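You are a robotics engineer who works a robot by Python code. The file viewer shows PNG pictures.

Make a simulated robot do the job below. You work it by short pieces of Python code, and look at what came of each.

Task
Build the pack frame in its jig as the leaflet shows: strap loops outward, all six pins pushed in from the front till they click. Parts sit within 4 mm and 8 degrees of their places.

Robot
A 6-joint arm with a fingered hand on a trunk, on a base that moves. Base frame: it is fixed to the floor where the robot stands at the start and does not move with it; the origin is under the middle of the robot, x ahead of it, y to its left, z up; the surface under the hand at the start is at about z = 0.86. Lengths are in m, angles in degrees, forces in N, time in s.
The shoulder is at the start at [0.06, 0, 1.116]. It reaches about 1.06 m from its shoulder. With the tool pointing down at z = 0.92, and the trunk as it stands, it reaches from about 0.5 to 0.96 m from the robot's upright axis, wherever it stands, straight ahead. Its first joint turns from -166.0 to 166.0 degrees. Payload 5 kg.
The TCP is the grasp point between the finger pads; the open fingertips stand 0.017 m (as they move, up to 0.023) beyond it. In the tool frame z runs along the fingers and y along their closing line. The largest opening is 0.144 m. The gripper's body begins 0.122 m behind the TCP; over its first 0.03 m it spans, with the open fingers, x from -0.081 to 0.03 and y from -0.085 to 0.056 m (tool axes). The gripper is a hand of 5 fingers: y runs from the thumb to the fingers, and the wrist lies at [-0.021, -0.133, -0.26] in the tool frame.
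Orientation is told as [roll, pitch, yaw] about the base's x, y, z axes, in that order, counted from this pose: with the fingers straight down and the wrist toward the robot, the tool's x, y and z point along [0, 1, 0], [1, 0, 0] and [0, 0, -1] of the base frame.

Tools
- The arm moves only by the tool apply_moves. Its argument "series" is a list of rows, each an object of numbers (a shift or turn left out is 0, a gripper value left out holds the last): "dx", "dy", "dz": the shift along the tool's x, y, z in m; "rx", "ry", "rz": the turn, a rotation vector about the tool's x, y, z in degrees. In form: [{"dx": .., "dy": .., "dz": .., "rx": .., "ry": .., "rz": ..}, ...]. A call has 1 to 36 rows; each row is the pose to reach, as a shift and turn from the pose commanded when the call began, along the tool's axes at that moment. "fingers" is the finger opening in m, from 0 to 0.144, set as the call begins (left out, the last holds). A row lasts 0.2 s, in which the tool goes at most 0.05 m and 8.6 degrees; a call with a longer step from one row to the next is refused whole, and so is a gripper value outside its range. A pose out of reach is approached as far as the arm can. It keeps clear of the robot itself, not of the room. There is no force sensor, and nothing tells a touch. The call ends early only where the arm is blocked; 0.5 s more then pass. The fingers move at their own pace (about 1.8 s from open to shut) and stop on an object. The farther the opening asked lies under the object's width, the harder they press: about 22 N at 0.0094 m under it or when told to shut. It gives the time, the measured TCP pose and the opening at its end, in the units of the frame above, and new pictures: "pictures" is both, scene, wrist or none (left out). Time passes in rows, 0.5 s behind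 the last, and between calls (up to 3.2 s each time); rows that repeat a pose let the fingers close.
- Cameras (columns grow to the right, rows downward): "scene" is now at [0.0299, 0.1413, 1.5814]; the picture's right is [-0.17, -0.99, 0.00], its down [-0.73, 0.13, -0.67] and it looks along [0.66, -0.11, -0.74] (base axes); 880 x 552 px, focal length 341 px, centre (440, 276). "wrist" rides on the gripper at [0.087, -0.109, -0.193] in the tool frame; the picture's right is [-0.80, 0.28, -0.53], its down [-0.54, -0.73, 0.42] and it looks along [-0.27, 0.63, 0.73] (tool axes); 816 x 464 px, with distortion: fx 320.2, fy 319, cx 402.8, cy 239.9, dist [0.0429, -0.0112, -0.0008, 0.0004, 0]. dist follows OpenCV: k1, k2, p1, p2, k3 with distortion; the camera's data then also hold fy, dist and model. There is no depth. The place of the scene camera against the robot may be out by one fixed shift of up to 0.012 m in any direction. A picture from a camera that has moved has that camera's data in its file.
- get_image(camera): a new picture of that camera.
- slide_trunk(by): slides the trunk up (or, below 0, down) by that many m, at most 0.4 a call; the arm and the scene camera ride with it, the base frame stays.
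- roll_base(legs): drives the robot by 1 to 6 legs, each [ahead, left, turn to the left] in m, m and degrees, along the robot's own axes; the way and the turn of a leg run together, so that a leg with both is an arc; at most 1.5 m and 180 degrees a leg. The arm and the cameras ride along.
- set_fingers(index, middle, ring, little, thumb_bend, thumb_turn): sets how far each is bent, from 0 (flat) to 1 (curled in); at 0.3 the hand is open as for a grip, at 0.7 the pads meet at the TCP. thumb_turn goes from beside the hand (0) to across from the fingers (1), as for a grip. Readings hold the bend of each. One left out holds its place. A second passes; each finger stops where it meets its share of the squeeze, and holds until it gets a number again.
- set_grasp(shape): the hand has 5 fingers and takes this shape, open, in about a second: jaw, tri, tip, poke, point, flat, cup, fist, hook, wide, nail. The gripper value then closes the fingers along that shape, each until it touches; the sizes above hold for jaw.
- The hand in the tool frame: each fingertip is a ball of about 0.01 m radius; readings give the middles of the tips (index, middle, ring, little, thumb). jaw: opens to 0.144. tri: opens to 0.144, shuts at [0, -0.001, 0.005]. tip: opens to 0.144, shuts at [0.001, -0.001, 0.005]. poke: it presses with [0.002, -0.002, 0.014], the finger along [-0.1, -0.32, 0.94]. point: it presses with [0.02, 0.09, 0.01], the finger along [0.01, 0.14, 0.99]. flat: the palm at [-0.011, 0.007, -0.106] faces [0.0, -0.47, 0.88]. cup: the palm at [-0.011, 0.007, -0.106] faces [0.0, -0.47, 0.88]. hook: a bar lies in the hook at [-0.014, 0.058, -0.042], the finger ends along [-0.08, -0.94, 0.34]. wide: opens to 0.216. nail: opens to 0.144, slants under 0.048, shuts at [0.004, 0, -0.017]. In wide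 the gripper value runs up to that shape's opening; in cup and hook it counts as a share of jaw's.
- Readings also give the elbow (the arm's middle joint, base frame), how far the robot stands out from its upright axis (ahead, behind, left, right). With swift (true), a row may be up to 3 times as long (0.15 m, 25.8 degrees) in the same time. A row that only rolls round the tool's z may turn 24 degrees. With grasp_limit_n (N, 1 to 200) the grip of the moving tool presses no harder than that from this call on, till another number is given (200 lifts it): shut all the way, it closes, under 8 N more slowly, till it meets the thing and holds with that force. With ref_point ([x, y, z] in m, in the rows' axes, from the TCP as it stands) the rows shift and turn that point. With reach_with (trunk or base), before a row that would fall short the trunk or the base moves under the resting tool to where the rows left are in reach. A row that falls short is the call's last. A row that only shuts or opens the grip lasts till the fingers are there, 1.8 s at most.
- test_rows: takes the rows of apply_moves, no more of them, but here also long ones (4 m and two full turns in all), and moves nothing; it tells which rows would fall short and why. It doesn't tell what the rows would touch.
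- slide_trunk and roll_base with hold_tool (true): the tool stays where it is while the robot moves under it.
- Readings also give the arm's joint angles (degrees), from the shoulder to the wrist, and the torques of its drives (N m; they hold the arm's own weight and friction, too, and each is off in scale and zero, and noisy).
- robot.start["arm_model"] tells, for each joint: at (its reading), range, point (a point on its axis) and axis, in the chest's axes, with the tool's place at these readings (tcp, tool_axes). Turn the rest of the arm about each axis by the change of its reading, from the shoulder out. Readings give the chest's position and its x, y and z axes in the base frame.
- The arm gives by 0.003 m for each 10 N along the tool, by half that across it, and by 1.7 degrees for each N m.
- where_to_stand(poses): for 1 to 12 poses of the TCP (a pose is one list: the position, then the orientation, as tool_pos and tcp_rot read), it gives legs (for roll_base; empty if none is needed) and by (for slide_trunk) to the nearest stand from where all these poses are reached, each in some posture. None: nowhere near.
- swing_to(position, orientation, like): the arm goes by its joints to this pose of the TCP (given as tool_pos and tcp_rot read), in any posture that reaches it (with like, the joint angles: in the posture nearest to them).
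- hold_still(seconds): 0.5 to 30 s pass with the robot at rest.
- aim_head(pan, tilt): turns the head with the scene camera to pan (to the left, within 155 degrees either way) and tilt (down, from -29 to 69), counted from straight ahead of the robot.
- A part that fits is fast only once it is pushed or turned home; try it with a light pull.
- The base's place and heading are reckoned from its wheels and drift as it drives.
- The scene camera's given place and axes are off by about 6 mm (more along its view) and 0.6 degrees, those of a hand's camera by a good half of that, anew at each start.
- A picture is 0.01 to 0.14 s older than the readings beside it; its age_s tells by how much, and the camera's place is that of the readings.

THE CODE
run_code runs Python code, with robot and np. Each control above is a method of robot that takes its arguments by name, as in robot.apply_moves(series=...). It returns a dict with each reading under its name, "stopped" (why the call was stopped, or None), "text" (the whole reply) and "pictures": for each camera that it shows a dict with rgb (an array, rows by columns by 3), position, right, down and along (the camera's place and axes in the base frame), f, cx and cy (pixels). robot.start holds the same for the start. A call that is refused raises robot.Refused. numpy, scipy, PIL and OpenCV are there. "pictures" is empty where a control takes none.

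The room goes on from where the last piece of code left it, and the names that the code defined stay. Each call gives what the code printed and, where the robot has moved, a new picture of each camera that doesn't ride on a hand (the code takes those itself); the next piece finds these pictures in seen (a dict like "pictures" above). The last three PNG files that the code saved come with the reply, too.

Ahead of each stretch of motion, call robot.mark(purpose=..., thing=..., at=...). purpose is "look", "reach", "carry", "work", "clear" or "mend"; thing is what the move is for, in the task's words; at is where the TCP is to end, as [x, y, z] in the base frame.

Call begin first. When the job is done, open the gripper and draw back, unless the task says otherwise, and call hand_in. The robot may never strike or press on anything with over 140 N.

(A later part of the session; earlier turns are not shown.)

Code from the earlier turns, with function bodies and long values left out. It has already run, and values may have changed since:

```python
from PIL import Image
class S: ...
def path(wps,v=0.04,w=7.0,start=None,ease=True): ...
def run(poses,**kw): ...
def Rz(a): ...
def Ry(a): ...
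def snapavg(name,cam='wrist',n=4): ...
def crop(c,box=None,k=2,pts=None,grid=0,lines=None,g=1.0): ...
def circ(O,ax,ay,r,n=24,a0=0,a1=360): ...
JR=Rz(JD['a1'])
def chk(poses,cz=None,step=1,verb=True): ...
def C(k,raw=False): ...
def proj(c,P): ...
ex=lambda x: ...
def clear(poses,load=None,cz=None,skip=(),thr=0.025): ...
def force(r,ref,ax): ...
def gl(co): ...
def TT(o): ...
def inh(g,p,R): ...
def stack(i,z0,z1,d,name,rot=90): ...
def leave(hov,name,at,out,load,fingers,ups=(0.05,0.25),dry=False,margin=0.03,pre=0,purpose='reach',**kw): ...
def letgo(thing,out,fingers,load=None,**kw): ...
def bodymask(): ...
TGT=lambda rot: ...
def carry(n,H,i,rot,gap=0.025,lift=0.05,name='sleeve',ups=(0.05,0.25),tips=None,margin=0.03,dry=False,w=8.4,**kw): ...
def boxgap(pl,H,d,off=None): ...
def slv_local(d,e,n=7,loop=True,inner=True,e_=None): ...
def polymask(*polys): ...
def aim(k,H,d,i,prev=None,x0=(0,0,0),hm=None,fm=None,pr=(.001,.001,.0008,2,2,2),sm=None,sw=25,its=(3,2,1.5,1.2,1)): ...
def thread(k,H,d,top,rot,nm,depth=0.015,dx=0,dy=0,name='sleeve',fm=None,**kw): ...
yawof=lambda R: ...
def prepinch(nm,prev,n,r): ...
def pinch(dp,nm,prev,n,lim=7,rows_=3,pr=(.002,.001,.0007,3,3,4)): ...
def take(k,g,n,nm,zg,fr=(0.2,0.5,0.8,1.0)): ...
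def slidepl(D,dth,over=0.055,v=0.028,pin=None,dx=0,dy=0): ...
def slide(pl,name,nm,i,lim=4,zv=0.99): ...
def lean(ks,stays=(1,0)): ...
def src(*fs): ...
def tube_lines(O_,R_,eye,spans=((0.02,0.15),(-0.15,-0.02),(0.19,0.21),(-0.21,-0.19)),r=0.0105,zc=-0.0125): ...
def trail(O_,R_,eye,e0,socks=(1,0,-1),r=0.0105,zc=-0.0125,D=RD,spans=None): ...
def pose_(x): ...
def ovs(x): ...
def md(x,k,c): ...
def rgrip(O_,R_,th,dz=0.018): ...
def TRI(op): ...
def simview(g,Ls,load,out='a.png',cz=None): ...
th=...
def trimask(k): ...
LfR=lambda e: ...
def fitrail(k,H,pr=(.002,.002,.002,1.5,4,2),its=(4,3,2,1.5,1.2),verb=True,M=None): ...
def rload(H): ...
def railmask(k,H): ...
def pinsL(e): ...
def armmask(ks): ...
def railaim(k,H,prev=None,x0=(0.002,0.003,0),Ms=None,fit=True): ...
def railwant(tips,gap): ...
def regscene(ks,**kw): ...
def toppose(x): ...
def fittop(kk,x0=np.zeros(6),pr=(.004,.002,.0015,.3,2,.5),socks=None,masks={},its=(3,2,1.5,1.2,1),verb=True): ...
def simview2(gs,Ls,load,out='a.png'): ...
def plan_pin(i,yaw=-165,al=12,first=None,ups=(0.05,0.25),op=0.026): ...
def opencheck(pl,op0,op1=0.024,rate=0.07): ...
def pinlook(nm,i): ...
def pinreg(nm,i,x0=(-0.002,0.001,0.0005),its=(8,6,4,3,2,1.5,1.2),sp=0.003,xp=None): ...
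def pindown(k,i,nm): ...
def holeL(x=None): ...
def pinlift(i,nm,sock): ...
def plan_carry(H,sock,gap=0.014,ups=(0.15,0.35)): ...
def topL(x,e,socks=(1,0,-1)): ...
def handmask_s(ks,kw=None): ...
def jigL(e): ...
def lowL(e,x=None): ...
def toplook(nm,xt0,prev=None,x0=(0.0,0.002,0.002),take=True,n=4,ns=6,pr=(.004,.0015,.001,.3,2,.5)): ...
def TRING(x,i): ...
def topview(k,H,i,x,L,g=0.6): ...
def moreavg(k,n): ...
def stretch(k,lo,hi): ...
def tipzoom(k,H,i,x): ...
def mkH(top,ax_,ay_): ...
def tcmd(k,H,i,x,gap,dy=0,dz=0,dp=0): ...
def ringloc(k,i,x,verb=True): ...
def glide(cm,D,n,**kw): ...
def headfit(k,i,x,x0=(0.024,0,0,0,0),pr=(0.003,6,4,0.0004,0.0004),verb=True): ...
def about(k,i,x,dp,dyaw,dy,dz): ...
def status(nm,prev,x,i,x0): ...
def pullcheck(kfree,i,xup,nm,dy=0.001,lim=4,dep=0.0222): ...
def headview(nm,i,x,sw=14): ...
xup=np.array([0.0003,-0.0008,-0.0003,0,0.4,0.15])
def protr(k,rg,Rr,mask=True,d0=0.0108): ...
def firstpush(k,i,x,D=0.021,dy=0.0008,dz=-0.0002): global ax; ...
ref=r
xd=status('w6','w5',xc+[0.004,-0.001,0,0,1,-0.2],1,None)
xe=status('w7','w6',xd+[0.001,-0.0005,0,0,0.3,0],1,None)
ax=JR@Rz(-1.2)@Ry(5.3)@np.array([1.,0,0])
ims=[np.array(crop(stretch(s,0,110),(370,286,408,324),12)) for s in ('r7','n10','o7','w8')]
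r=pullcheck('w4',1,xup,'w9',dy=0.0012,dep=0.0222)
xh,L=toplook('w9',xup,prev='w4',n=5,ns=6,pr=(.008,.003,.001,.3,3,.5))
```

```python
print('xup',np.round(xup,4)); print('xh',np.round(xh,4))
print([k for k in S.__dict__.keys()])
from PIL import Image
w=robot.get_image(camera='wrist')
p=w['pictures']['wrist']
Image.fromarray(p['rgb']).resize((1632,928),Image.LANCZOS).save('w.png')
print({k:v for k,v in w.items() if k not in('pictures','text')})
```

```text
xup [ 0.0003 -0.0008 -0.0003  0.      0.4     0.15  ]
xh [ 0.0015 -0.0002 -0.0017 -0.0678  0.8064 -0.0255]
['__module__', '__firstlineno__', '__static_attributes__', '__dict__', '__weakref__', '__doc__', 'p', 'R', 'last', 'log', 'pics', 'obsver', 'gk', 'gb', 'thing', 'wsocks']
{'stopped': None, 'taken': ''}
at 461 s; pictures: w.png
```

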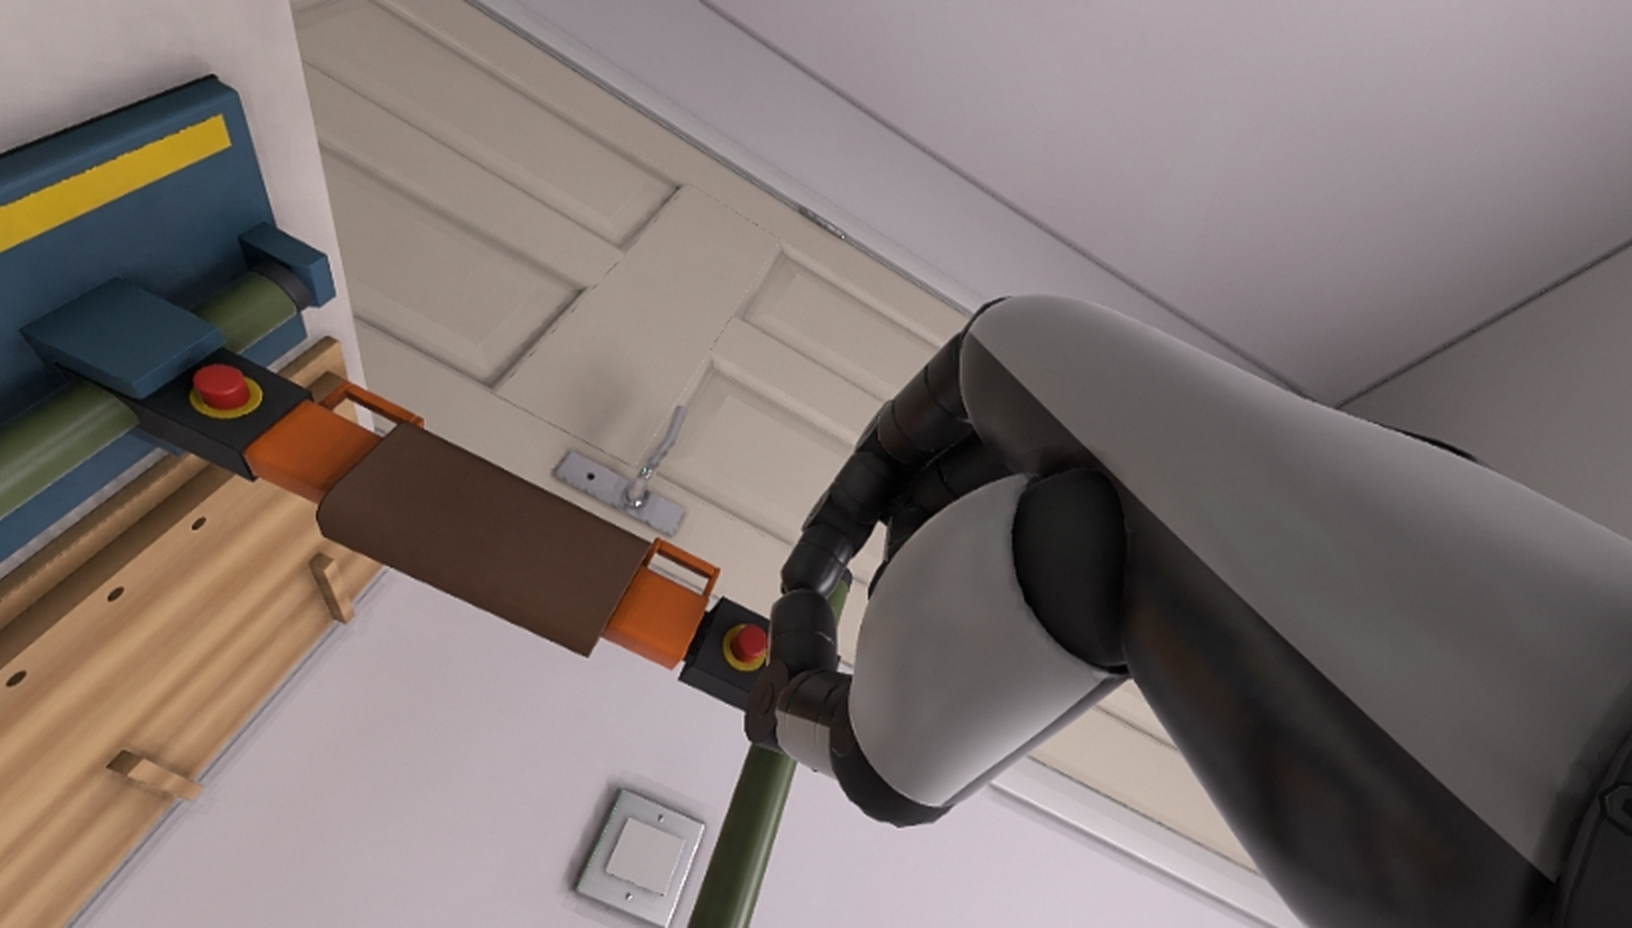

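```python
p0=S.p.copy();R0=S.R.copy()
print(p0,R0.round(2))
print('wrist',p0+R0@np.array([-0.021,-0.133,-0.26]))
for end in ([-0.14,-0.08,0.02],[-0.15,-0.10,0.03],[-0.13,-0.06,0.03]):
    end=np.array(end)
    wps=[(p0+np.array([-0.04,-0.012,0.003]),R0),(p0+end,R0)]
    ps=path(wps,v=0.035)
    print(end,len(ps))
    print(chk(ps))
    print(clear(ps))
```

```text
[0.589  0.4717 1.1248] [[-0.15  0.07  0.99]
 [ 0.01  1.   -0.07]
 [-0.99 -0.   -0.15]]
wrist [0.3264 0.3569 1.185 ]
[-0.14 -0.08  0.02] 6
n 6 min margin 37 max dq 7 d 0.339..0.387 min q6 108 end [ 87.  12. 132.  15. 127.  81.]
[[ 65.3877   9.3452   0.     139.9144  43.9804 107.7169  91.1674]
 [ 70.8611   8.8375   0.     139.9521  37.2629 111.7494  88.9201]
 [ 75.993    9.3598   0.     138.1848  30.6392 116.0625  86.9623]
 [ 80.7964  10.2412   0.     135.9477  24.1628 120.4964  84.7241]
 [ 85.241   11.4489   0.     133.2744  17.8303 125.0535  82.2138]
 [ 87.3254  12.1645   0.     131.7844  14.7076 127.3864  80.8546]]
near {}
0.06637535726712636
[-0.15 -0.1   0.03] 7
n 7 min margin 33 max dq 6 d 0.339..0.408 min q6 108 end [ 89.  13. 128.  12. 131.  80.]
[[ 65.2279   9.3711   0.     139.8944  44.1731 107.6033  91.2335]
 [ 70.3746   8.8123   0.     140.0291  37.8681 111.382   89.1289]
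 [ 75.0515   9.2811   0.     138.0524  31.7827 115.4684  87.6582]
 [ 79.4057  10.0729   0.     135.6747  25.8712 119.6845  85.9142]
 [ 83.4247  11.1591   0.     132.9255  20.1167 124.0278  83.9063]
 [ 87.1107  12.5111   0.     129.831   14.4772 128.5185  81.6298]
 [ 88.8325  13.2785   0.     128.1613  11.68   130.8324  80.3832]]
near {}
0.06625755071993963
[-0.13 -0.06  0.03] 6
n 6 min margin 37 max dq 6 d 0.338..0.369 min q6 108 end [ 86.   8. 135.  17. 127.  82.]
[[ 65.1105   9.3903   0.     139.8795  44.3146 107.5199  91.2819]
 [ 70.0555   8.7154   0.     140.218   38.2748 111.1191  89.2194]
 [ 74.7627   8.1776   0.     139.2206  32.1587 115.2206  87.7833]
 [ 79.2906   7.9793   0.     137.8155  26.0319 119.5655  85.9641]
 [ 83.5965   8.1126   0.     136.0237  19.8979 124.1337  83.7497]
 [ 85.6567   8.2987   0.     134.9898  16.8225 126.5004  82.49  ]]
near {}
0.06604938941339632
at 461 s; pictures: none, as the robot has not moved
```

```python
end=np.array([-0.14,-0.08,0.02])
ps=path([(p0+np.array([-0.04,-0.012,0.003]),R0),(p0+end,R0)],v=0.035)
robot.mark(purpose='clear',thing='pack frame',at=[float(v) for v in (p0+end)])
r=run(ps,fingers=0.09,grasp_limit_n=200)
snapavg('fin_s','scene',8); snapavg('fin_w','wrist',5)
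c=S.pics['fin_s']; print(type(c), c.keys() if hasattr(c,'keys') else None)
Image.fromarray(np.clip(c['rgb'],0,255).astype(np.uint8)).crop((460,170,780,380)).resize((1600,1050),Image.LANCZOS).save('s.png')
Image.fromarray(np.clip(S.pics['fin_w']['rgb'],0,255).astype(np.uint8)).resize((1632,928),Image.LANCZOS).save('w.png')
```

```text
t 462.8 stop None pos [0.4505 0.3889 1.1466] rpy [-81.5, 0.3, 85.7] err mm [ 1.5 -2.8  1.8] deg [-64.97 -59.9   69.92] open 0.0903 q [87.1, 12.1, 0.0, 131.3, 15.1, 127.3, 81.2] tq [-1.7, -17.44, -0.05, -10.2, 1.43, 3.64, 0.04]
<class 'dict'> dict_keys(['position', 'right', 'down', 'along', 'f', 'cx', 'cy', 'age_s', 'rgb', 'tp', 'tR', 'cp', 'cR', 'rd'])
at 463 s; pictures: scene, s.png, w.png
```

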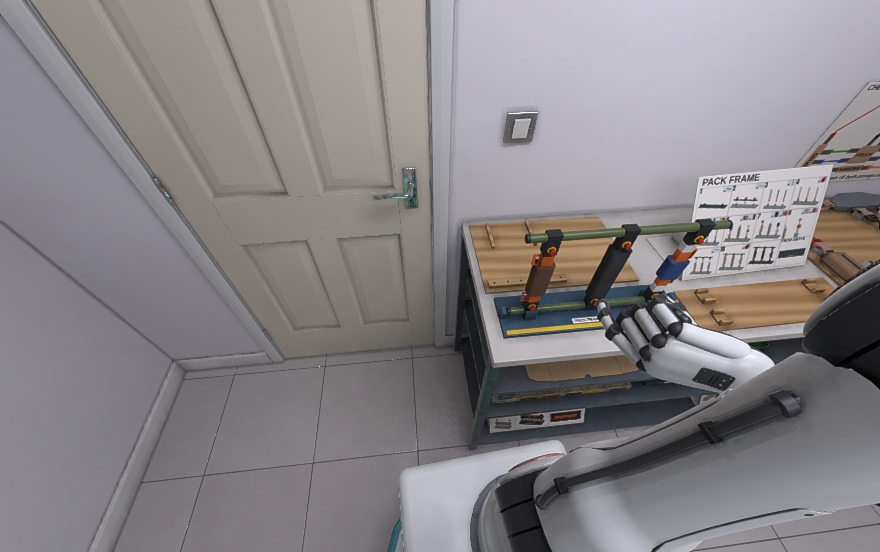

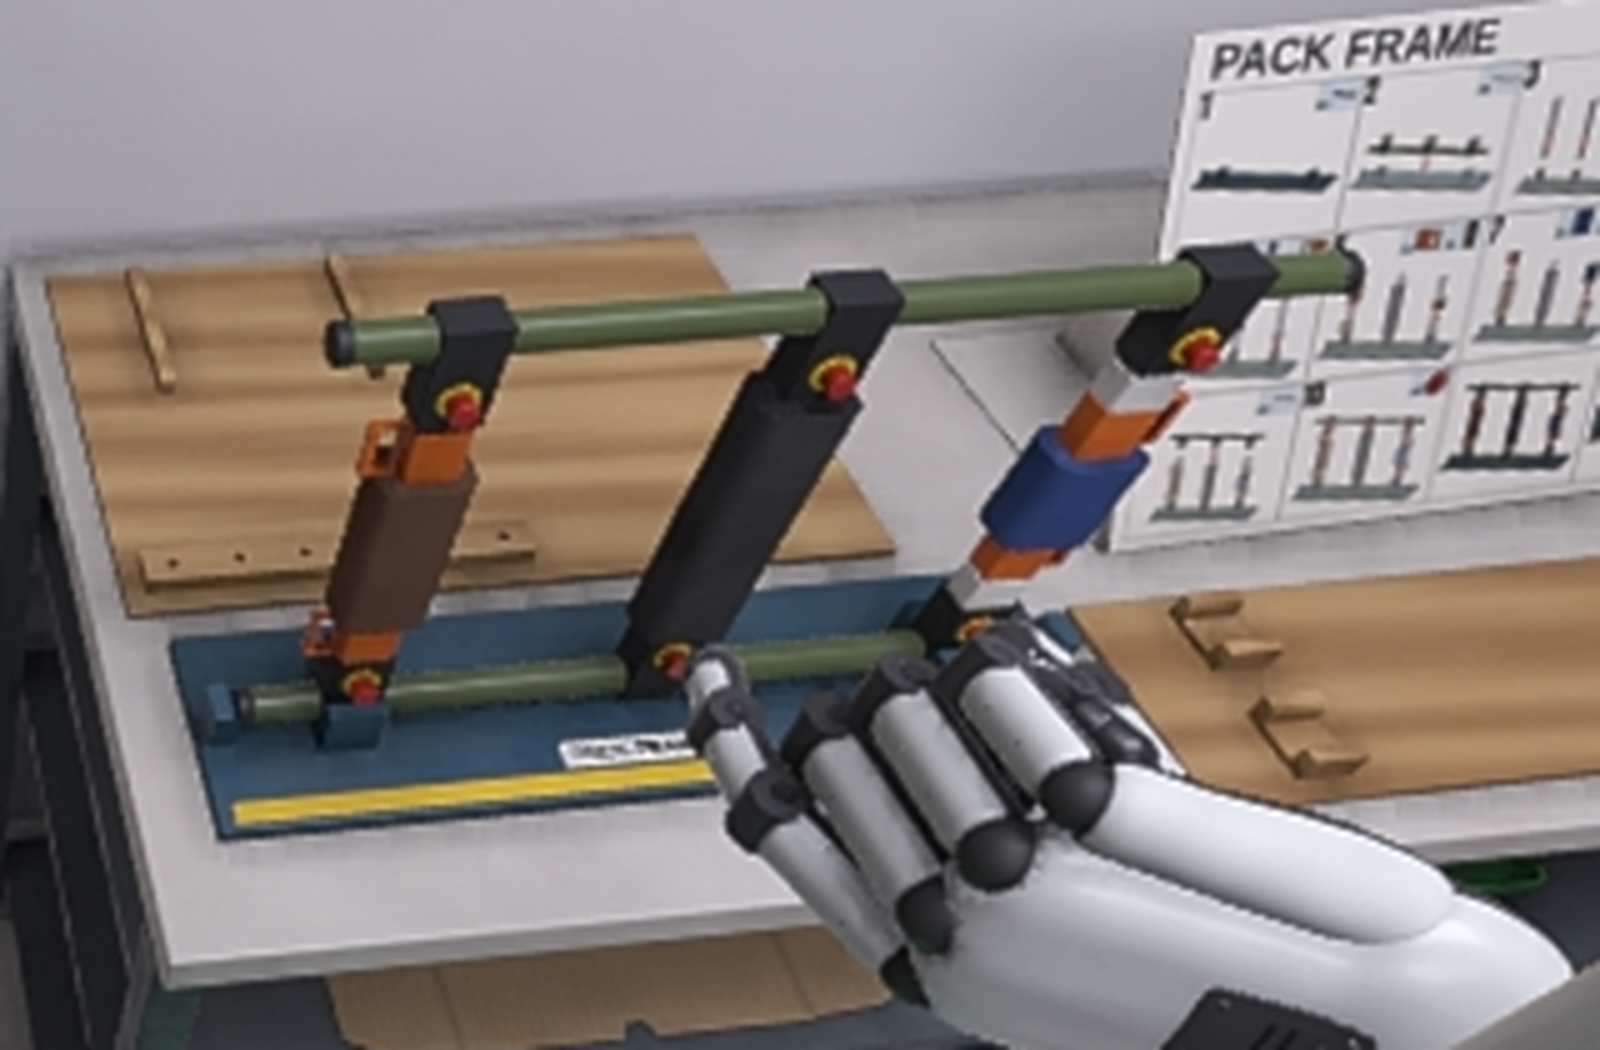

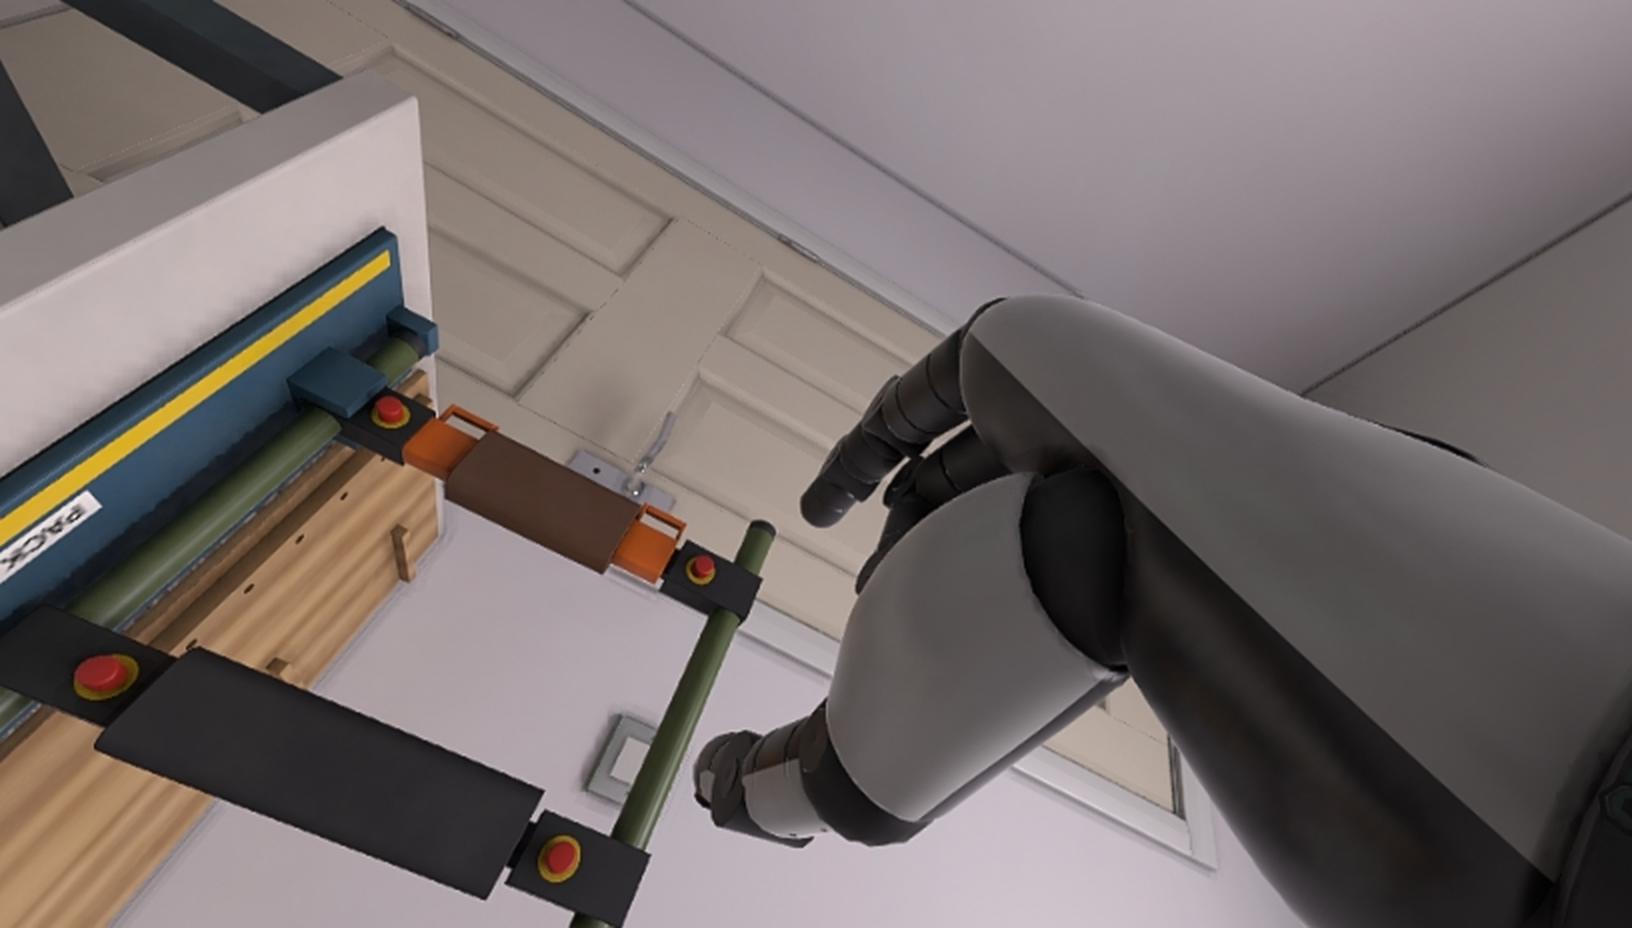

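```python
users=[n for n,f in globals().items() if callable(f) and hasattr(f,'__code__') and 'R0' in f.__code__.co_names]
print('R0 used by',users)
Rk=R0.copy()
R0=np.array([[0,1,0],[1,0,0],[0,0,-1.]])
snapavg('fin_s','scene',10); snapavg('fin_w','wrist',6)
print(np.round(S.pics['fin_s']['tR'],2),np.round(S.R,2))
print(regscene('fin_s'))
x=fittop(['fin_s']); print(x)
```

```text
.6328, 0.312 , 1.1051]]), array([[0.6163, 0.3131, 1.1624],
       [0.6186, 0.3129, 1.1624],
       [0.621 , 0.3128, 1.1624],
       [0.6233, 0.3126, 1.1624],
       [0.6257, 0.3124, 1.1625],
       [0.628 , 0.3122, 1.1625],
       [0.6303, 0.312 , 1.1625],
       [0.6327, 0.3118, 1.1625]]), array([[0.6116, 0.2859, 1.105 ],
       [0.6119, 0.2893, 1.105 ],
       [0.6121, 0.2927, 1.105 ],
       [0.6124, 0.2961, 1.105 ],
       [0.6127, 0.2995, 1.105 ],
       [0.6129, 0.3029, 1.105 ],
       [0.6132, 0.3063, 1.105 ],
       [0.6135, 0.3097, 1.105 ]]), array([[0.6115, 0.2857, 1.1624],
       [0.6118, 0.2891, 1.1624],
       [0.612 , 0.2925, 1.1624],
       [0.6123, 0.2959, 1.1624],
       [0.6126, 0.2994, 1.1624],
       [0.6129, 0.3028, 1.1624],
       [0.6131, 0.3062, 1.1624],
       [0.6134, 0.3096, 1.1624]]), array([[0.6331, 0.284 , 1.1624],
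       [0.6334, 0.2874, 1.1624],
       [0.6336, 0.2908, 1.1624],
       [0.6339, 0.2942, 1.1624],
       [0.6342, 0.2977, 1.1624],
       [0.6344, 0.3011, 1.1624],
       [0.6347, 0.3045, 1.1624],
       [0.635 , 0.3079, 1.1625]]), array([[0.6113, 0.2821, 1.1118],
       [0.6113, 0.2821, 1.1181],
       [0.6113, 0.2821, 1.1243],
       [0.6113, 0.2821, 1.1305],
       [0.6113, 0.282 , 1.1368],
       [0.6112, 0.282 , 1.143 ],
       [0.6112, 0.282 , 1.1492],
       [0.6112, 0.282 , 1.1555]]), array([[0.6138, 0.3135, 1.1119],
       [0.6138, 0.3135, 1.1182],
       [0.6137, 0.3134, 1.1244],
       [0.6137, 0.3134, 1.1306],
       [0.6137, 0.3134, 1.1369],
       [0.6137, 0.3134, 1.1431],
       [0.6137, 0.3134, 1.1493],
       [0.6137, 0.3134, 1.1556]]), array([[0.6353, 0.3118, 1.112 ],
       [0.6353, 0.3118, 1.1182],
       [0.6353, 0.3117, 1.1244],
       [0.6353, 0.3117, 1.1307],
       [0.6353, 0.3117, 1.1369],
       [0.6353, 0.3117, 1.1431],
       [0.6353, 0.3117, 1.1493],
       [0.6353, 0.3117, 1.1556]]), array([[0.613 , 0.3073, 1.1219],
       [0.6129, 0.307 , 1.1245],
       [0.6129, 0.3059, 1.1269],
       [0.6127, 0.3043, 1.1289],
       [0.6125, 0.3022, 1.1304],
       [0.6124, 0.2997, 1.1313],
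       [0.6121, 0.2971, 1.1315],
       [0.6119, 0.2946, 1.1309],
       [0.6118, 0.2923, 1.1297],
       [0.6116, 0.2904, 1.1279],
       [0.6115, 0.289 , 1.1257],
       [0.6115, 0.2883, 1.1232],
       [0.6115, 0.2883, 1.1206],
       [0.6115, 0.289 , 1.1181],
       [0.6116, 0.2904, 1.1158],
       [0.6118, 0.2923, 1.1141],
       [0.612 , 0.2946, 1.1129],
       [0.6122, 0.2972, 1.1124],
       [0.6124, 0.2998, 1.1125],
       [0.6126, 0.3022, 1.1134],
       [0.6127, 0.3043, 1.1149],
       [0.6129, 0.306 , 1.117 ],
       [0.6129, 0.307 , 1.1193],
       [0.613 , 0.3073, 1.1219]]), array([[0.6005, 0.1133, 1.1619],
       [0.6028, 0.1131, 1.1619],
       [0.6052, 0.1129, 1.1619],
       [0.6075, 0.1127, 1.1619],
       [0.6099, 0.1125, 1.1619],
       [0.6122, 0.1124, 1.1619],
       [0.6146, 0.1122, 1.1619],
       [0.6169, 0.112 , 1.1619]]), array([[0.6031, 0.1448, 1.1046],
       [0.6054, 0.1446, 1.1046],
       [0.6077, 0.1445, 1.1046],
       [0.6101, 0.1443, 1.1046],
       [0.6124, 0.1441, 1.1046],
       [0.6148, 0.1439, 1.1046],
       [0.6171, 0.1437, 1.1046],
       [0.6195, 0.1435, 1.1046]]), array([[0.603 , 0.1447, 1.1619],
       [0.6053, 0.1445, 1.1619],
       [0.6077, 0.1443, 1.162 ],
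       [0.61  , 0.1441, 1.162 ],
       [0.6123, 0.1439, 1.162 ],
       [0.6147, 0.1437, 1.162 ],
       [0.617 , 0.1435, 1.162 ],
       [0.6194, 0.1434, 1.162 ]]), array([[0.5983, 0.1174, 1.1045],
       [0.5986, 0.1208, 1.1045],
       [0.5988, 0.1242, 1.1045],
       [0.5991, 0.1276, 1.1045],
       [0.5994, 0.131 , 1.1045],
       [0.5996, 0.1344, 1.1045],
       [0.5999, 0.1379, 1.1045],
       [0.6002, 0.1413, 1.1045]]), array([[0.5982, 0.1173, 1.1619],
       [0.5985, 0.1207, 1.1619],
       [0.5987, 0.1241, 1.1619],
       [0.599 , 0.1275, 1.1619],
       [0.5993, 0.1309, 1.1619],
       [0.5996, 0.1343, 1.1619],
       [0.5998, 0.1377, 1.1619],
       [0.6001, 0.1411, 1.1619]]), array([[0.6198, 0.1155, 1.1619],
       [0.6201, 0.119 , 1.1619],
       [0.6203, 0.1224, 1.1619],
       [0.6206, 0.1258, 1.1619],
       [0.6209, 0.1292, 1.1619],
       [0.6211, 0.1326, 1.1619],
       [0.6214, 0.136 , 1.1619],
       [0.6217, 0.1394, 1.162 ]]), array([[0.598 , 0.1136, 1.1113],
       [0.598 , 0.1136, 1.1176],
       [0.598 , 0.1136, 1.1238],
       [0.598 , 0.1136, 1.13  ],
       [0.5979, 0.1136, 1.1363],
       [0.5979, 0.1135, 1.1425],
       [0.5979, 0.1135, 1.1487],
       [0.5979, 0.1135, 1.155 ]]), array([[0.6005, 0.145 , 1.1114],
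       [0.6005, 0.145 , 1.1177],
       [0.6004, 0.145 , 1.1239],
       [0.6004, 0.145 , 1.1301],
       [0.6004, 0.1449, 1.1364],
       [0.6004, 0.1449, 1.1426],
       [0.6004, 0.1449, 1.1488],
       [0.6004, 0.1449, 1.1551]]), array([[0.622 , 0.1433, 1.1115],
       [0.622 , 0.1433, 1.1177],
       [0.622 , 0.1433, 1.1239],
       [0.622 , 0.1433, 1.1302],
       [0.622 , 0.1432, 1.1364],
       [0.622 , 0.1432, 1.1426],
       [0.622 , 0.1432, 1.1489],
       [0.622 , 0.1432, 1.1551]]), array([[0.5997, 0.1389, 1.1214],
       [0.5996, 0.1385, 1.124 ],
       [0.5995, 0.1375, 1.1264],
       [0.5994, 0.1358, 1.1284],
       [0.5992, 0.1337, 1.1299],
       [0.5991, 0.1312, 1.1308],
       [0.5988, 0.1286, 1.131 ],
       [0.5986, 0.1261, 1.1304],
       [0.5985, 0.1238, 1.1292],
       [0.5983, 0.1219, 1.1274],
       [0.5982, 0.1205, 1.1252],
       [0.5982, 0.1199, 1.1227],
       [0.5982, 0.1199, 1.1201],
       [0.5982, 0.1206, 1.1176],
       [0.5983, 0.1219, 1.1153],
       [0.5985, 0.1238, 1.1136],
       [0.5987, 0.1261, 1.1124],
       [0.5989, 0.1287, 1.1119],
       [0.5991, 0.1313, 1.112 ],
       [0.5993, 0.1337, 1.1129],
       [0.5994, 0.1358, 1.1144],
       [0.5996, 0.1375, 1.1165],
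       [0.5996, 0.1385, 1.1189],
       [0.5997, 0.1389, 1.1214]]), array([[0.6326, 0.3318, 1.1578],
       [0.6333, 0.3407, 1.1578],
       [0.634 , 0.3497, 1.1579],
       [0.6347, 0.3586, 1.1579],
       [0.6354, 0.3676, 1.1579],
       [0.6361, 0.3766, 1.158 ],
       [0.6368, 0.3855, 1.158 ],
       [0.6375, 0.3945, 1.158 ],
       [0.6383, 0.4034, 1.158 ],
       [0.639 , 0.4124, 1.1581],
       [0.6397, 0.4213, 1.1581],
       [0.6404, 0.4303, 1.1581]]), array([[0.6192, 0.1623, 1.1573],
       [0.6199, 0.1713, 1.1573],
       [0.6206, 0.1802, 1.1574],
       [0.6213, 0.1892, 1.1574],
       [0.622 , 0.1981, 1.1574],
       [0.6228, 0.2071, 1.1575],
       [0.6235, 0.216 , 1.1575],
       [0.6242, 0.225 , 1.1575],
       [0.6249, 0.2339, 1.1575],
       [0.6256, 0.2429, 1.1576],
       [0.6263, 0.2519, 1.1576],
       [0.627 , 0.2608, 1.1576]]), array([[0.6449, 0.4881, 1.1583],
       [0.6453, 0.4931, 1.1583],
       [0.6457, 0.4982, 1.1583],
       [0.6461, 0.5033, 1.1583]]), array([[0.6135, 0.0893, 1.1571],
       [0.6139, 0.0944, 1.1571],
       [0.6143, 0.0994, 1.1571],
       [0.6147, 0.1045, 1.1572]]), array([[0.6193, 0.3329, 1.144 ],
       [0.62  , 0.3418, 1.144 ],
       [0.6207, 0.3508, 1.144 ],
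       [0.6215, 0.3597, 1.1441],
       [0.6222, 0.3687, 1.1441],
       [0.6229, 0.3776, 1.1441],
       [0.6236, 0.3866, 1.1441],
       [0.6243, 0.3956, 1.1442],
       [0.625 , 0.4045, 1.1442],
       [0.6257, 0.4135, 1.1442],
       [0.6264, 0.4224, 1.1442],
       [0.6271, 0.4314, 1.1443]]), array([[0.606 , 0.1634, 1.1435],
       [0.6067, 0.1724, 1.1435],
       [0.6074, 0.1813, 1.1435],
       [0.6081, 0.1903, 1.1436],
       [0.6088, 0.1992, 1.1436],
       [0.6095, 0.2082, 1.1436],
       [0.6102, 0.2171, 1.1436],
       [0.6109, 0.2261, 1.1437],
       [0.6116, 0.235 , 1.1437],
       [0.6123, 0.244 , 1.1437],
       [0.613 , 0.2529, 1.1437],
       [0.6137, 0.2619, 1.1438]]), array([[0.6317, 0.4892, 1.1444],
       [0.6321, 0.4942, 1.1445],
       [0.6325, 0.4993, 1.1445],
       [0.6329, 0.5043, 1.1445]]), array([[0.6002, 0.0904, 1.1433],
       [0.6006, 0.0955, 1.1433],
       [0.601 , 0.1005, 1.1433],
       [0.6014, 0.1056, 1.1433]])]})
at 463 s; pictures: none, as the robot has not moved
```

```python
print('R0 used by',users)
print('tR ok',np.abs(S.pics['fin_s']['tR']-S.R).max().round(4))
import io,contextlib
b=io.StringIO()
with contextlib.redirect_stdout(b):
    rr=regscene('fin_s')
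print(b.getvalue()[:600])
b=io.StringIO()
with contextlib.redirect_stdout(b):
    x=fittop(['fin_s'])
print(b.getvalue()[:600])
xf=x[0]; print('top rail mm',np.round(xf[:3]*1000,1),'deg',np.round(xf[3:],2))
im=Image.fromarray(np.clip(S.pics['fin_s']['rgb'],0,255).astype(np.uint8))
pts=[(552.4,251),(626.8,245),(699.5,239.5),(532.3,307.5),(595,302),(655,296)]
W=Image.new('RGB',(1500,1000))
for k,(u,v) in enumerate(pts):
    W.paste(im.transform((500,500),Image.EXTENT,(u-12,v-12,u+12,v+12),Image.BICUBIC),((k%3)*500,(k//3)*500))
W.save('s.png')
im=Image.fromarray(np.clip(S.pics['fin_w']['rgb'],0,255).astype(np.uint8))
pts=[(350,285),(280,429),(195,206),(52,338)]
W=Image.new('RGB',(1600,400))
for k,(u,v) in enumerate(pts):
    W.paste(im.transform((400,400),Image.EXTENT,(u-22,v-22,u+22,v+22),Image.BICUBIC),(k*400,0))
W.save('w.png')
```

```text
R0 used by ['rpy2R', 'R2rpy', 'TR', 'pingrip', 'rgrip', 'railaim']
tR ok 0.0051

n 309 / 352 inl 0.87 med 0.22  x [ 0.0007 -0.0004 -0.001   0.1679 -0.072   0.0431]  sd [0.0011 0.0009 0.001  0.1527 0.7808 0.1661]

top rail mm [ 0.7 -0.4 -1. ] deg [ 0.17 -0.07  0.04]
at 463 s; pictures: s.png, w.png
```

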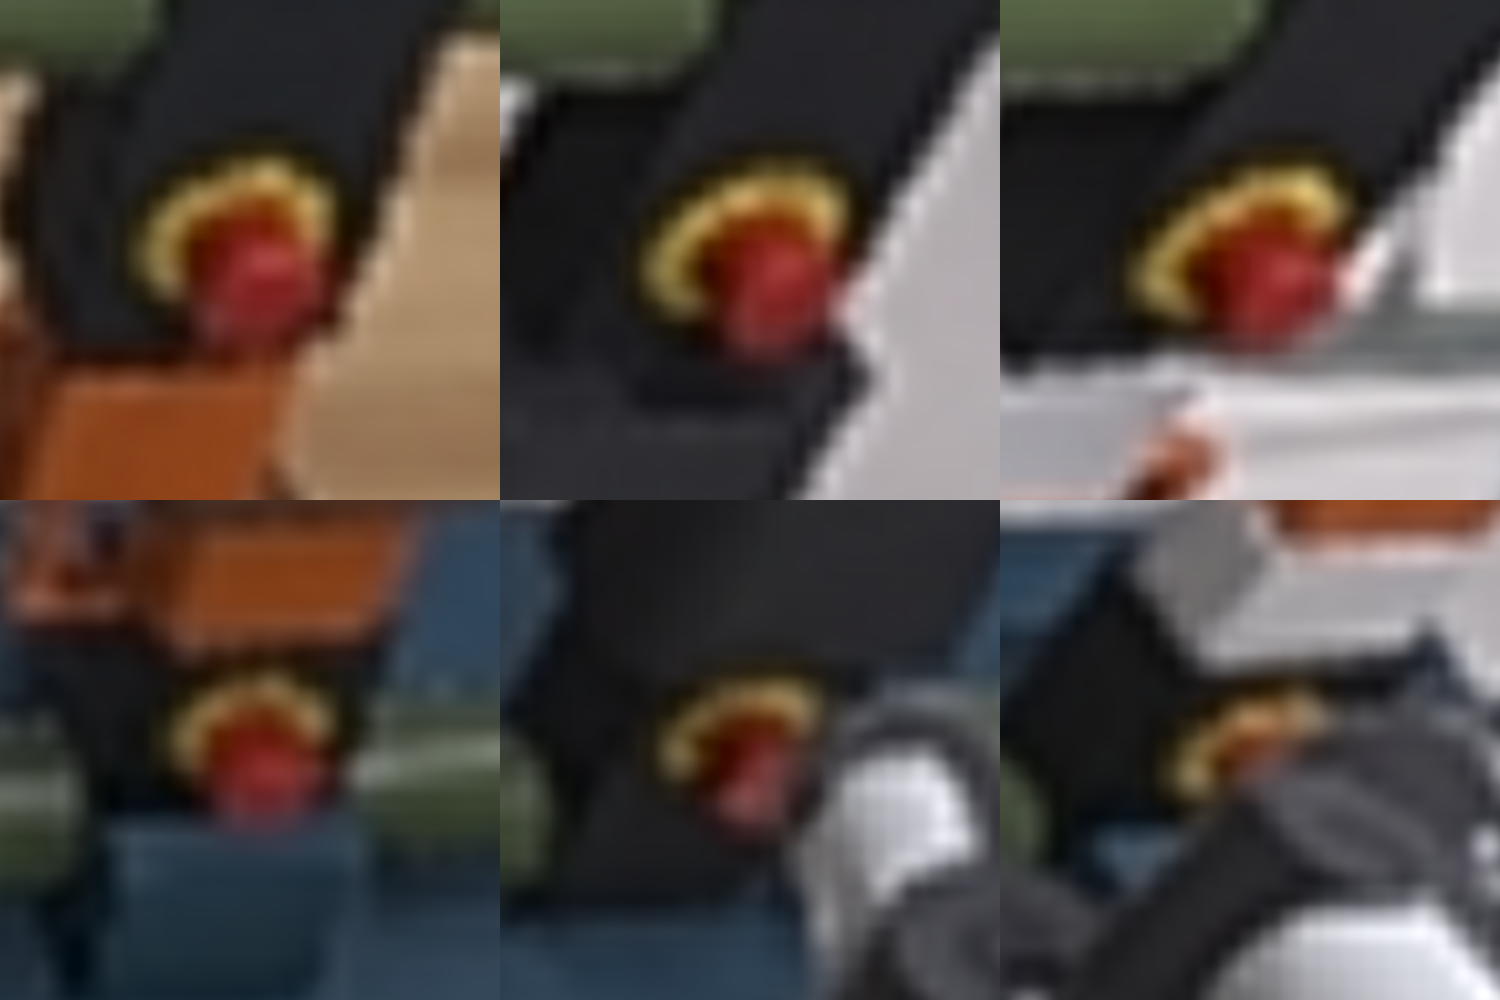

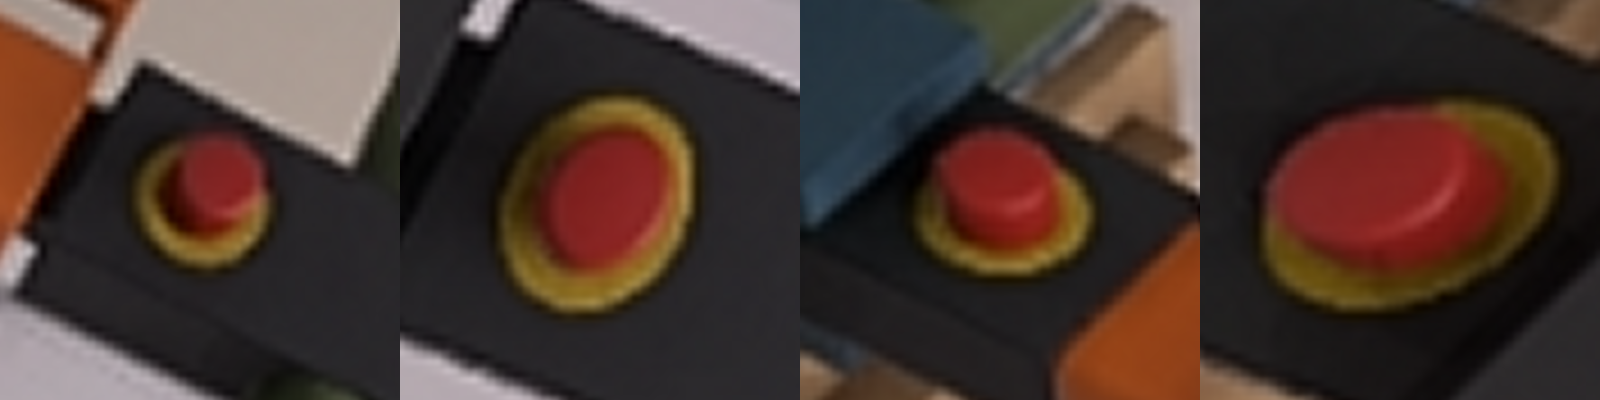

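```python
import cv2
from scipy.optimize import minimize
from scipy.spatial import ConvexHull
from scipy.ndimage import gaussian_filter
cw=C('fin_w')
rgb=np.asarray(S.pics['fin_w']['rgb'],float)
ey=TRING(xf,1)-TRING(xf,0); ey/=np.linalg.norm(ey); ez=np.array([0,0,1.]); ex=np.cross(ey,ez); ex/=np.linalg.norm(ex)
th=np.linspace(0,2*np.pi,60,endpoint=False)
def circ(c,r): return c+r*(np.outer(np.cos(th),ey)+np.outer(np.sin(th),ez))
outs=[]
for nm,i,uv,low in [('left top',1,(350,285),0),('mid top',0,(280,429),0),('left low',1,(195,206),1),('mid low',0,(52,338),1)]:
    c0=TRING(xf,i).copy()
    res=minimize(lambda q:np.sum((proj(cw,(c0+q[0]*ey+q[1]*ez)[None])[0]-np.array(uv))**2),[0,-0.2*low],method='Nelder-Mead')
    c0=c0+res.x[0]*ey+res.x[1]*ez
    hw=22;K=8
    u0,v0=uv[0]-hw,uv[1]-hw
    pat=rgb[v0:v0+2*hw,u0:u0+2*hw]
    def mask(P):
        q=(proj(cw,P)-np.array([u0,v0])+0.5)*K-0.5
        m=np.zeros((2*hw*K,2*hw*K),np.uint8)
        cv2.fillConvexPoly(m,np.round(q[ConvexHull(q).vertices]*16).astype(np.int32),255,cv2.LINE_AA,4)
        return m/255.
    def down(m): return gaussian_filter(m.reshape(2*hw,K,2*hw,K).mean((1,3)),0.7)
    yy,xx=np.mgrid[:2*hw,:2*hw]
    def layers(q):
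        c=c0+(q[0]*ey+q[1]*ez)*1e-3; h=q[2]*1e-3
        ring=mask(circ(c,q[3]*1e-3)); face=mask(circ(c-h*ex,q[4]*1e-3)); body=mask(np.vstack([circ(c,q[4]*1e-3),circ(c-h*ex,q[4]*1e-3)]))
        allm=np.maximum(ring,body)
        return np.stack([down(1-allm),down(ring*(1-body)),down(body*(1-face)),down(face)],-1)
    q0=np.array([0,0,9,9.5,6.2])
    def cost(q,reg):
        A=layers(q)[reg]; B=pat[reg]
        co=np.linalg.lstsq(A,B,rcond=None)[0]
        return np.mean(np.sqrt(((A@co-B)**2).sum(1)+50))
    best=None
    for h0 in (7,10,13):
        q=q0.copy();q[2]=h0
        for it in range(2):
            reg=cv2.dilate((layers(q)[...,0]<0.5).astype(np.uint8),np.ones((3,3),np.uint8),iterations=2)>0
            o=minimize(cost,q,args=(reg,),method='Nelder-Mead',options=dict(initial_simplex=np.vstack([q,q+np.diag([1,1,1.5,.4,.4])]),xatol=.02,fatol=.002,maxfev=300)); q=o.x
        print(nm,h0,np.round(q,2),round(o.fun,2))
```

```text
Traceback (most recent call last):
  File "code302", line 7, in <module>
    ey=TRING(xf,1)-TRING(xf,0); ey/=np.linalg.norm(ey); ez=np.array([0,0,1.]); ex=np.cross(ey,ez); ex/=np.linalg.norm(ex)
       ~~~~~~~~~~~^~~~~~~~~~~~
TypeError: unsupported operand type(s) for -: 'tuple' and 'tuple'
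at 463 s; pictures: none, as the robot has not moved
```

```python
print(TRING(xf,1))
def TRG(i):
    t=TRING(xf,i)
    return [np.asarray(a,float) for a in t if np.shape(a)==(3,)][0].copy()
ey=TRG(1)-TRG(0); ey/=np.linalg.norm(ey); ez=np.array([0,0,1.]); ex=np.cross(ey,ez); ex/=np.linalg.norm(ex)
th_=np.linspace(0,2*np.pi,60,endpoint=False)
def circ_(c,r): return c+r*(np.outer(np.cos(th_),ey)+np.outer(np.sin(th_),ez))
for nm,i,uv,low in [('left top',1,(350,285),0),('mid top',0,(280,429),0),('left low',1,(195,206),1),('mid low',0,(52,338),1)]:
    c0=TRG(i)
    res=minimize(lambda q:np.sum((proj(cw,(c0+q[0]*ey+q[1]*ez)[None])[0]-np.array(uv))**2),[0.001,-0.2*low+0.001],method='Nelder-Mead')
    c0=c0+res.x[0]*ey+res.x[1]*ez
    hw=22;K=8
    u0,v0=uv[0]-hw,uv[1]-hw
    pat=rgb[v0:v0+2*hw,u0:u0+2*hw]
    def mask_(P):
        q=(proj(cw,P)-np.array([u0,v0])+0.5)*K-0.5
        m=np.zeros((2*hw*K,2*hw*K),np.uint8)
        cv2.fillConvexPoly(m,np.round(q[ConvexHull(q).vertices]*16).astype(np.int32),255,cv2.LINE_AA,4)
        return m/255.
    def down_(m): return gaussian_filter(m.reshape(2*hw,K,2*hw,K).mean((1,3)),0.7)
    def layers_(q):
        c=c0+(q[0]*ey+q[1]*ez)*1e-3; h=q[2]*1e-3
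        ring=mask_(circ_(c,q[3]*1e-3)); face=mask_(circ_(c-h*ex,q[4]*1e-3)); body=mask_(np.vstack([circ_(c,q[4]*1e-3),circ_(c-h*ex,q[4]*1e-3)]))
        allm=np.maximum(ring,body)
        return np.stack([down_(1-allm),down_(ring*(1-body)),down_(body*(1-face)),down_(face)],-1)
    def cost_(q,reg):
        A=layers_(q)[reg]; B=pat[reg]
        co=np.linalg.lstsq(A,B,rcond=None)[0]
        return np.mean(np.sqrt(((A@co-B)**2).sum(1)+50))
    for h0 in (7,11):
        q=np.array([0,0,h0,9.5,6.2])
        for it in range(2):
            reg=cv2.dilate((layers_(q)[...,0]<0.5).astype(np.uint8),np.ones((3,3),np.uint8),iterations=2)>0
            o=minimize(cost_,q,args=(reg,),method='Nelder-Mead',options=dict(initial_simplex=np.vstack([q,q+np.diag([1,1,1.5,.4,.4])]),xatol=.02,fatol=.002,maxfev=200)); q=o.x
        print(nm,np.round(res.x,3),h0,np.round(q,2),round(o.fun,2))
```

```text
(array([0.6258, 0.4662, 1.1224]), array([[ 0.9969,  0.0787, -0.0015],
       [-0.0787,  0.9969, -0.0028],
       [ 0.0013,  0.0029,  1.    ]]))
left top [-0.003 -0.   ] 7 [-0.03 -0.2   9.29  8.78  6.39] 20.29
left top [-0.003 -0.   ] 11 [-0.02 -0.19  9.21  8.81  6.41] 20.28
mid top [-0.002  0.   ] 7 [ 0.06 -0.26  5.03  9.22  6.13] 24.27
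mid top [-0.002  0.   ] 11 [ 0.1  -0.29  4.73  9.21  6.09] 24.28
left low [-0.001 -0.206] 7 [-1.3   1.37  9.31  8.93  6.32] 19.25
left low [-0.001 -0.206] 11 [-1.28  1.36  9.29  8.95  6.28] 19.23
mid low [-0.002 -0.206] 7 [0.32 0.24 7.9  9.51 6.52] 14.29
mid low [-0.002 -0.206] 11 [0.32 0.25 7.9  9.51 6.53] 14.3
at 463 s; pictures: none, as the robot has not moved
```

Request:
hand_in()

```text
Handed in.
```

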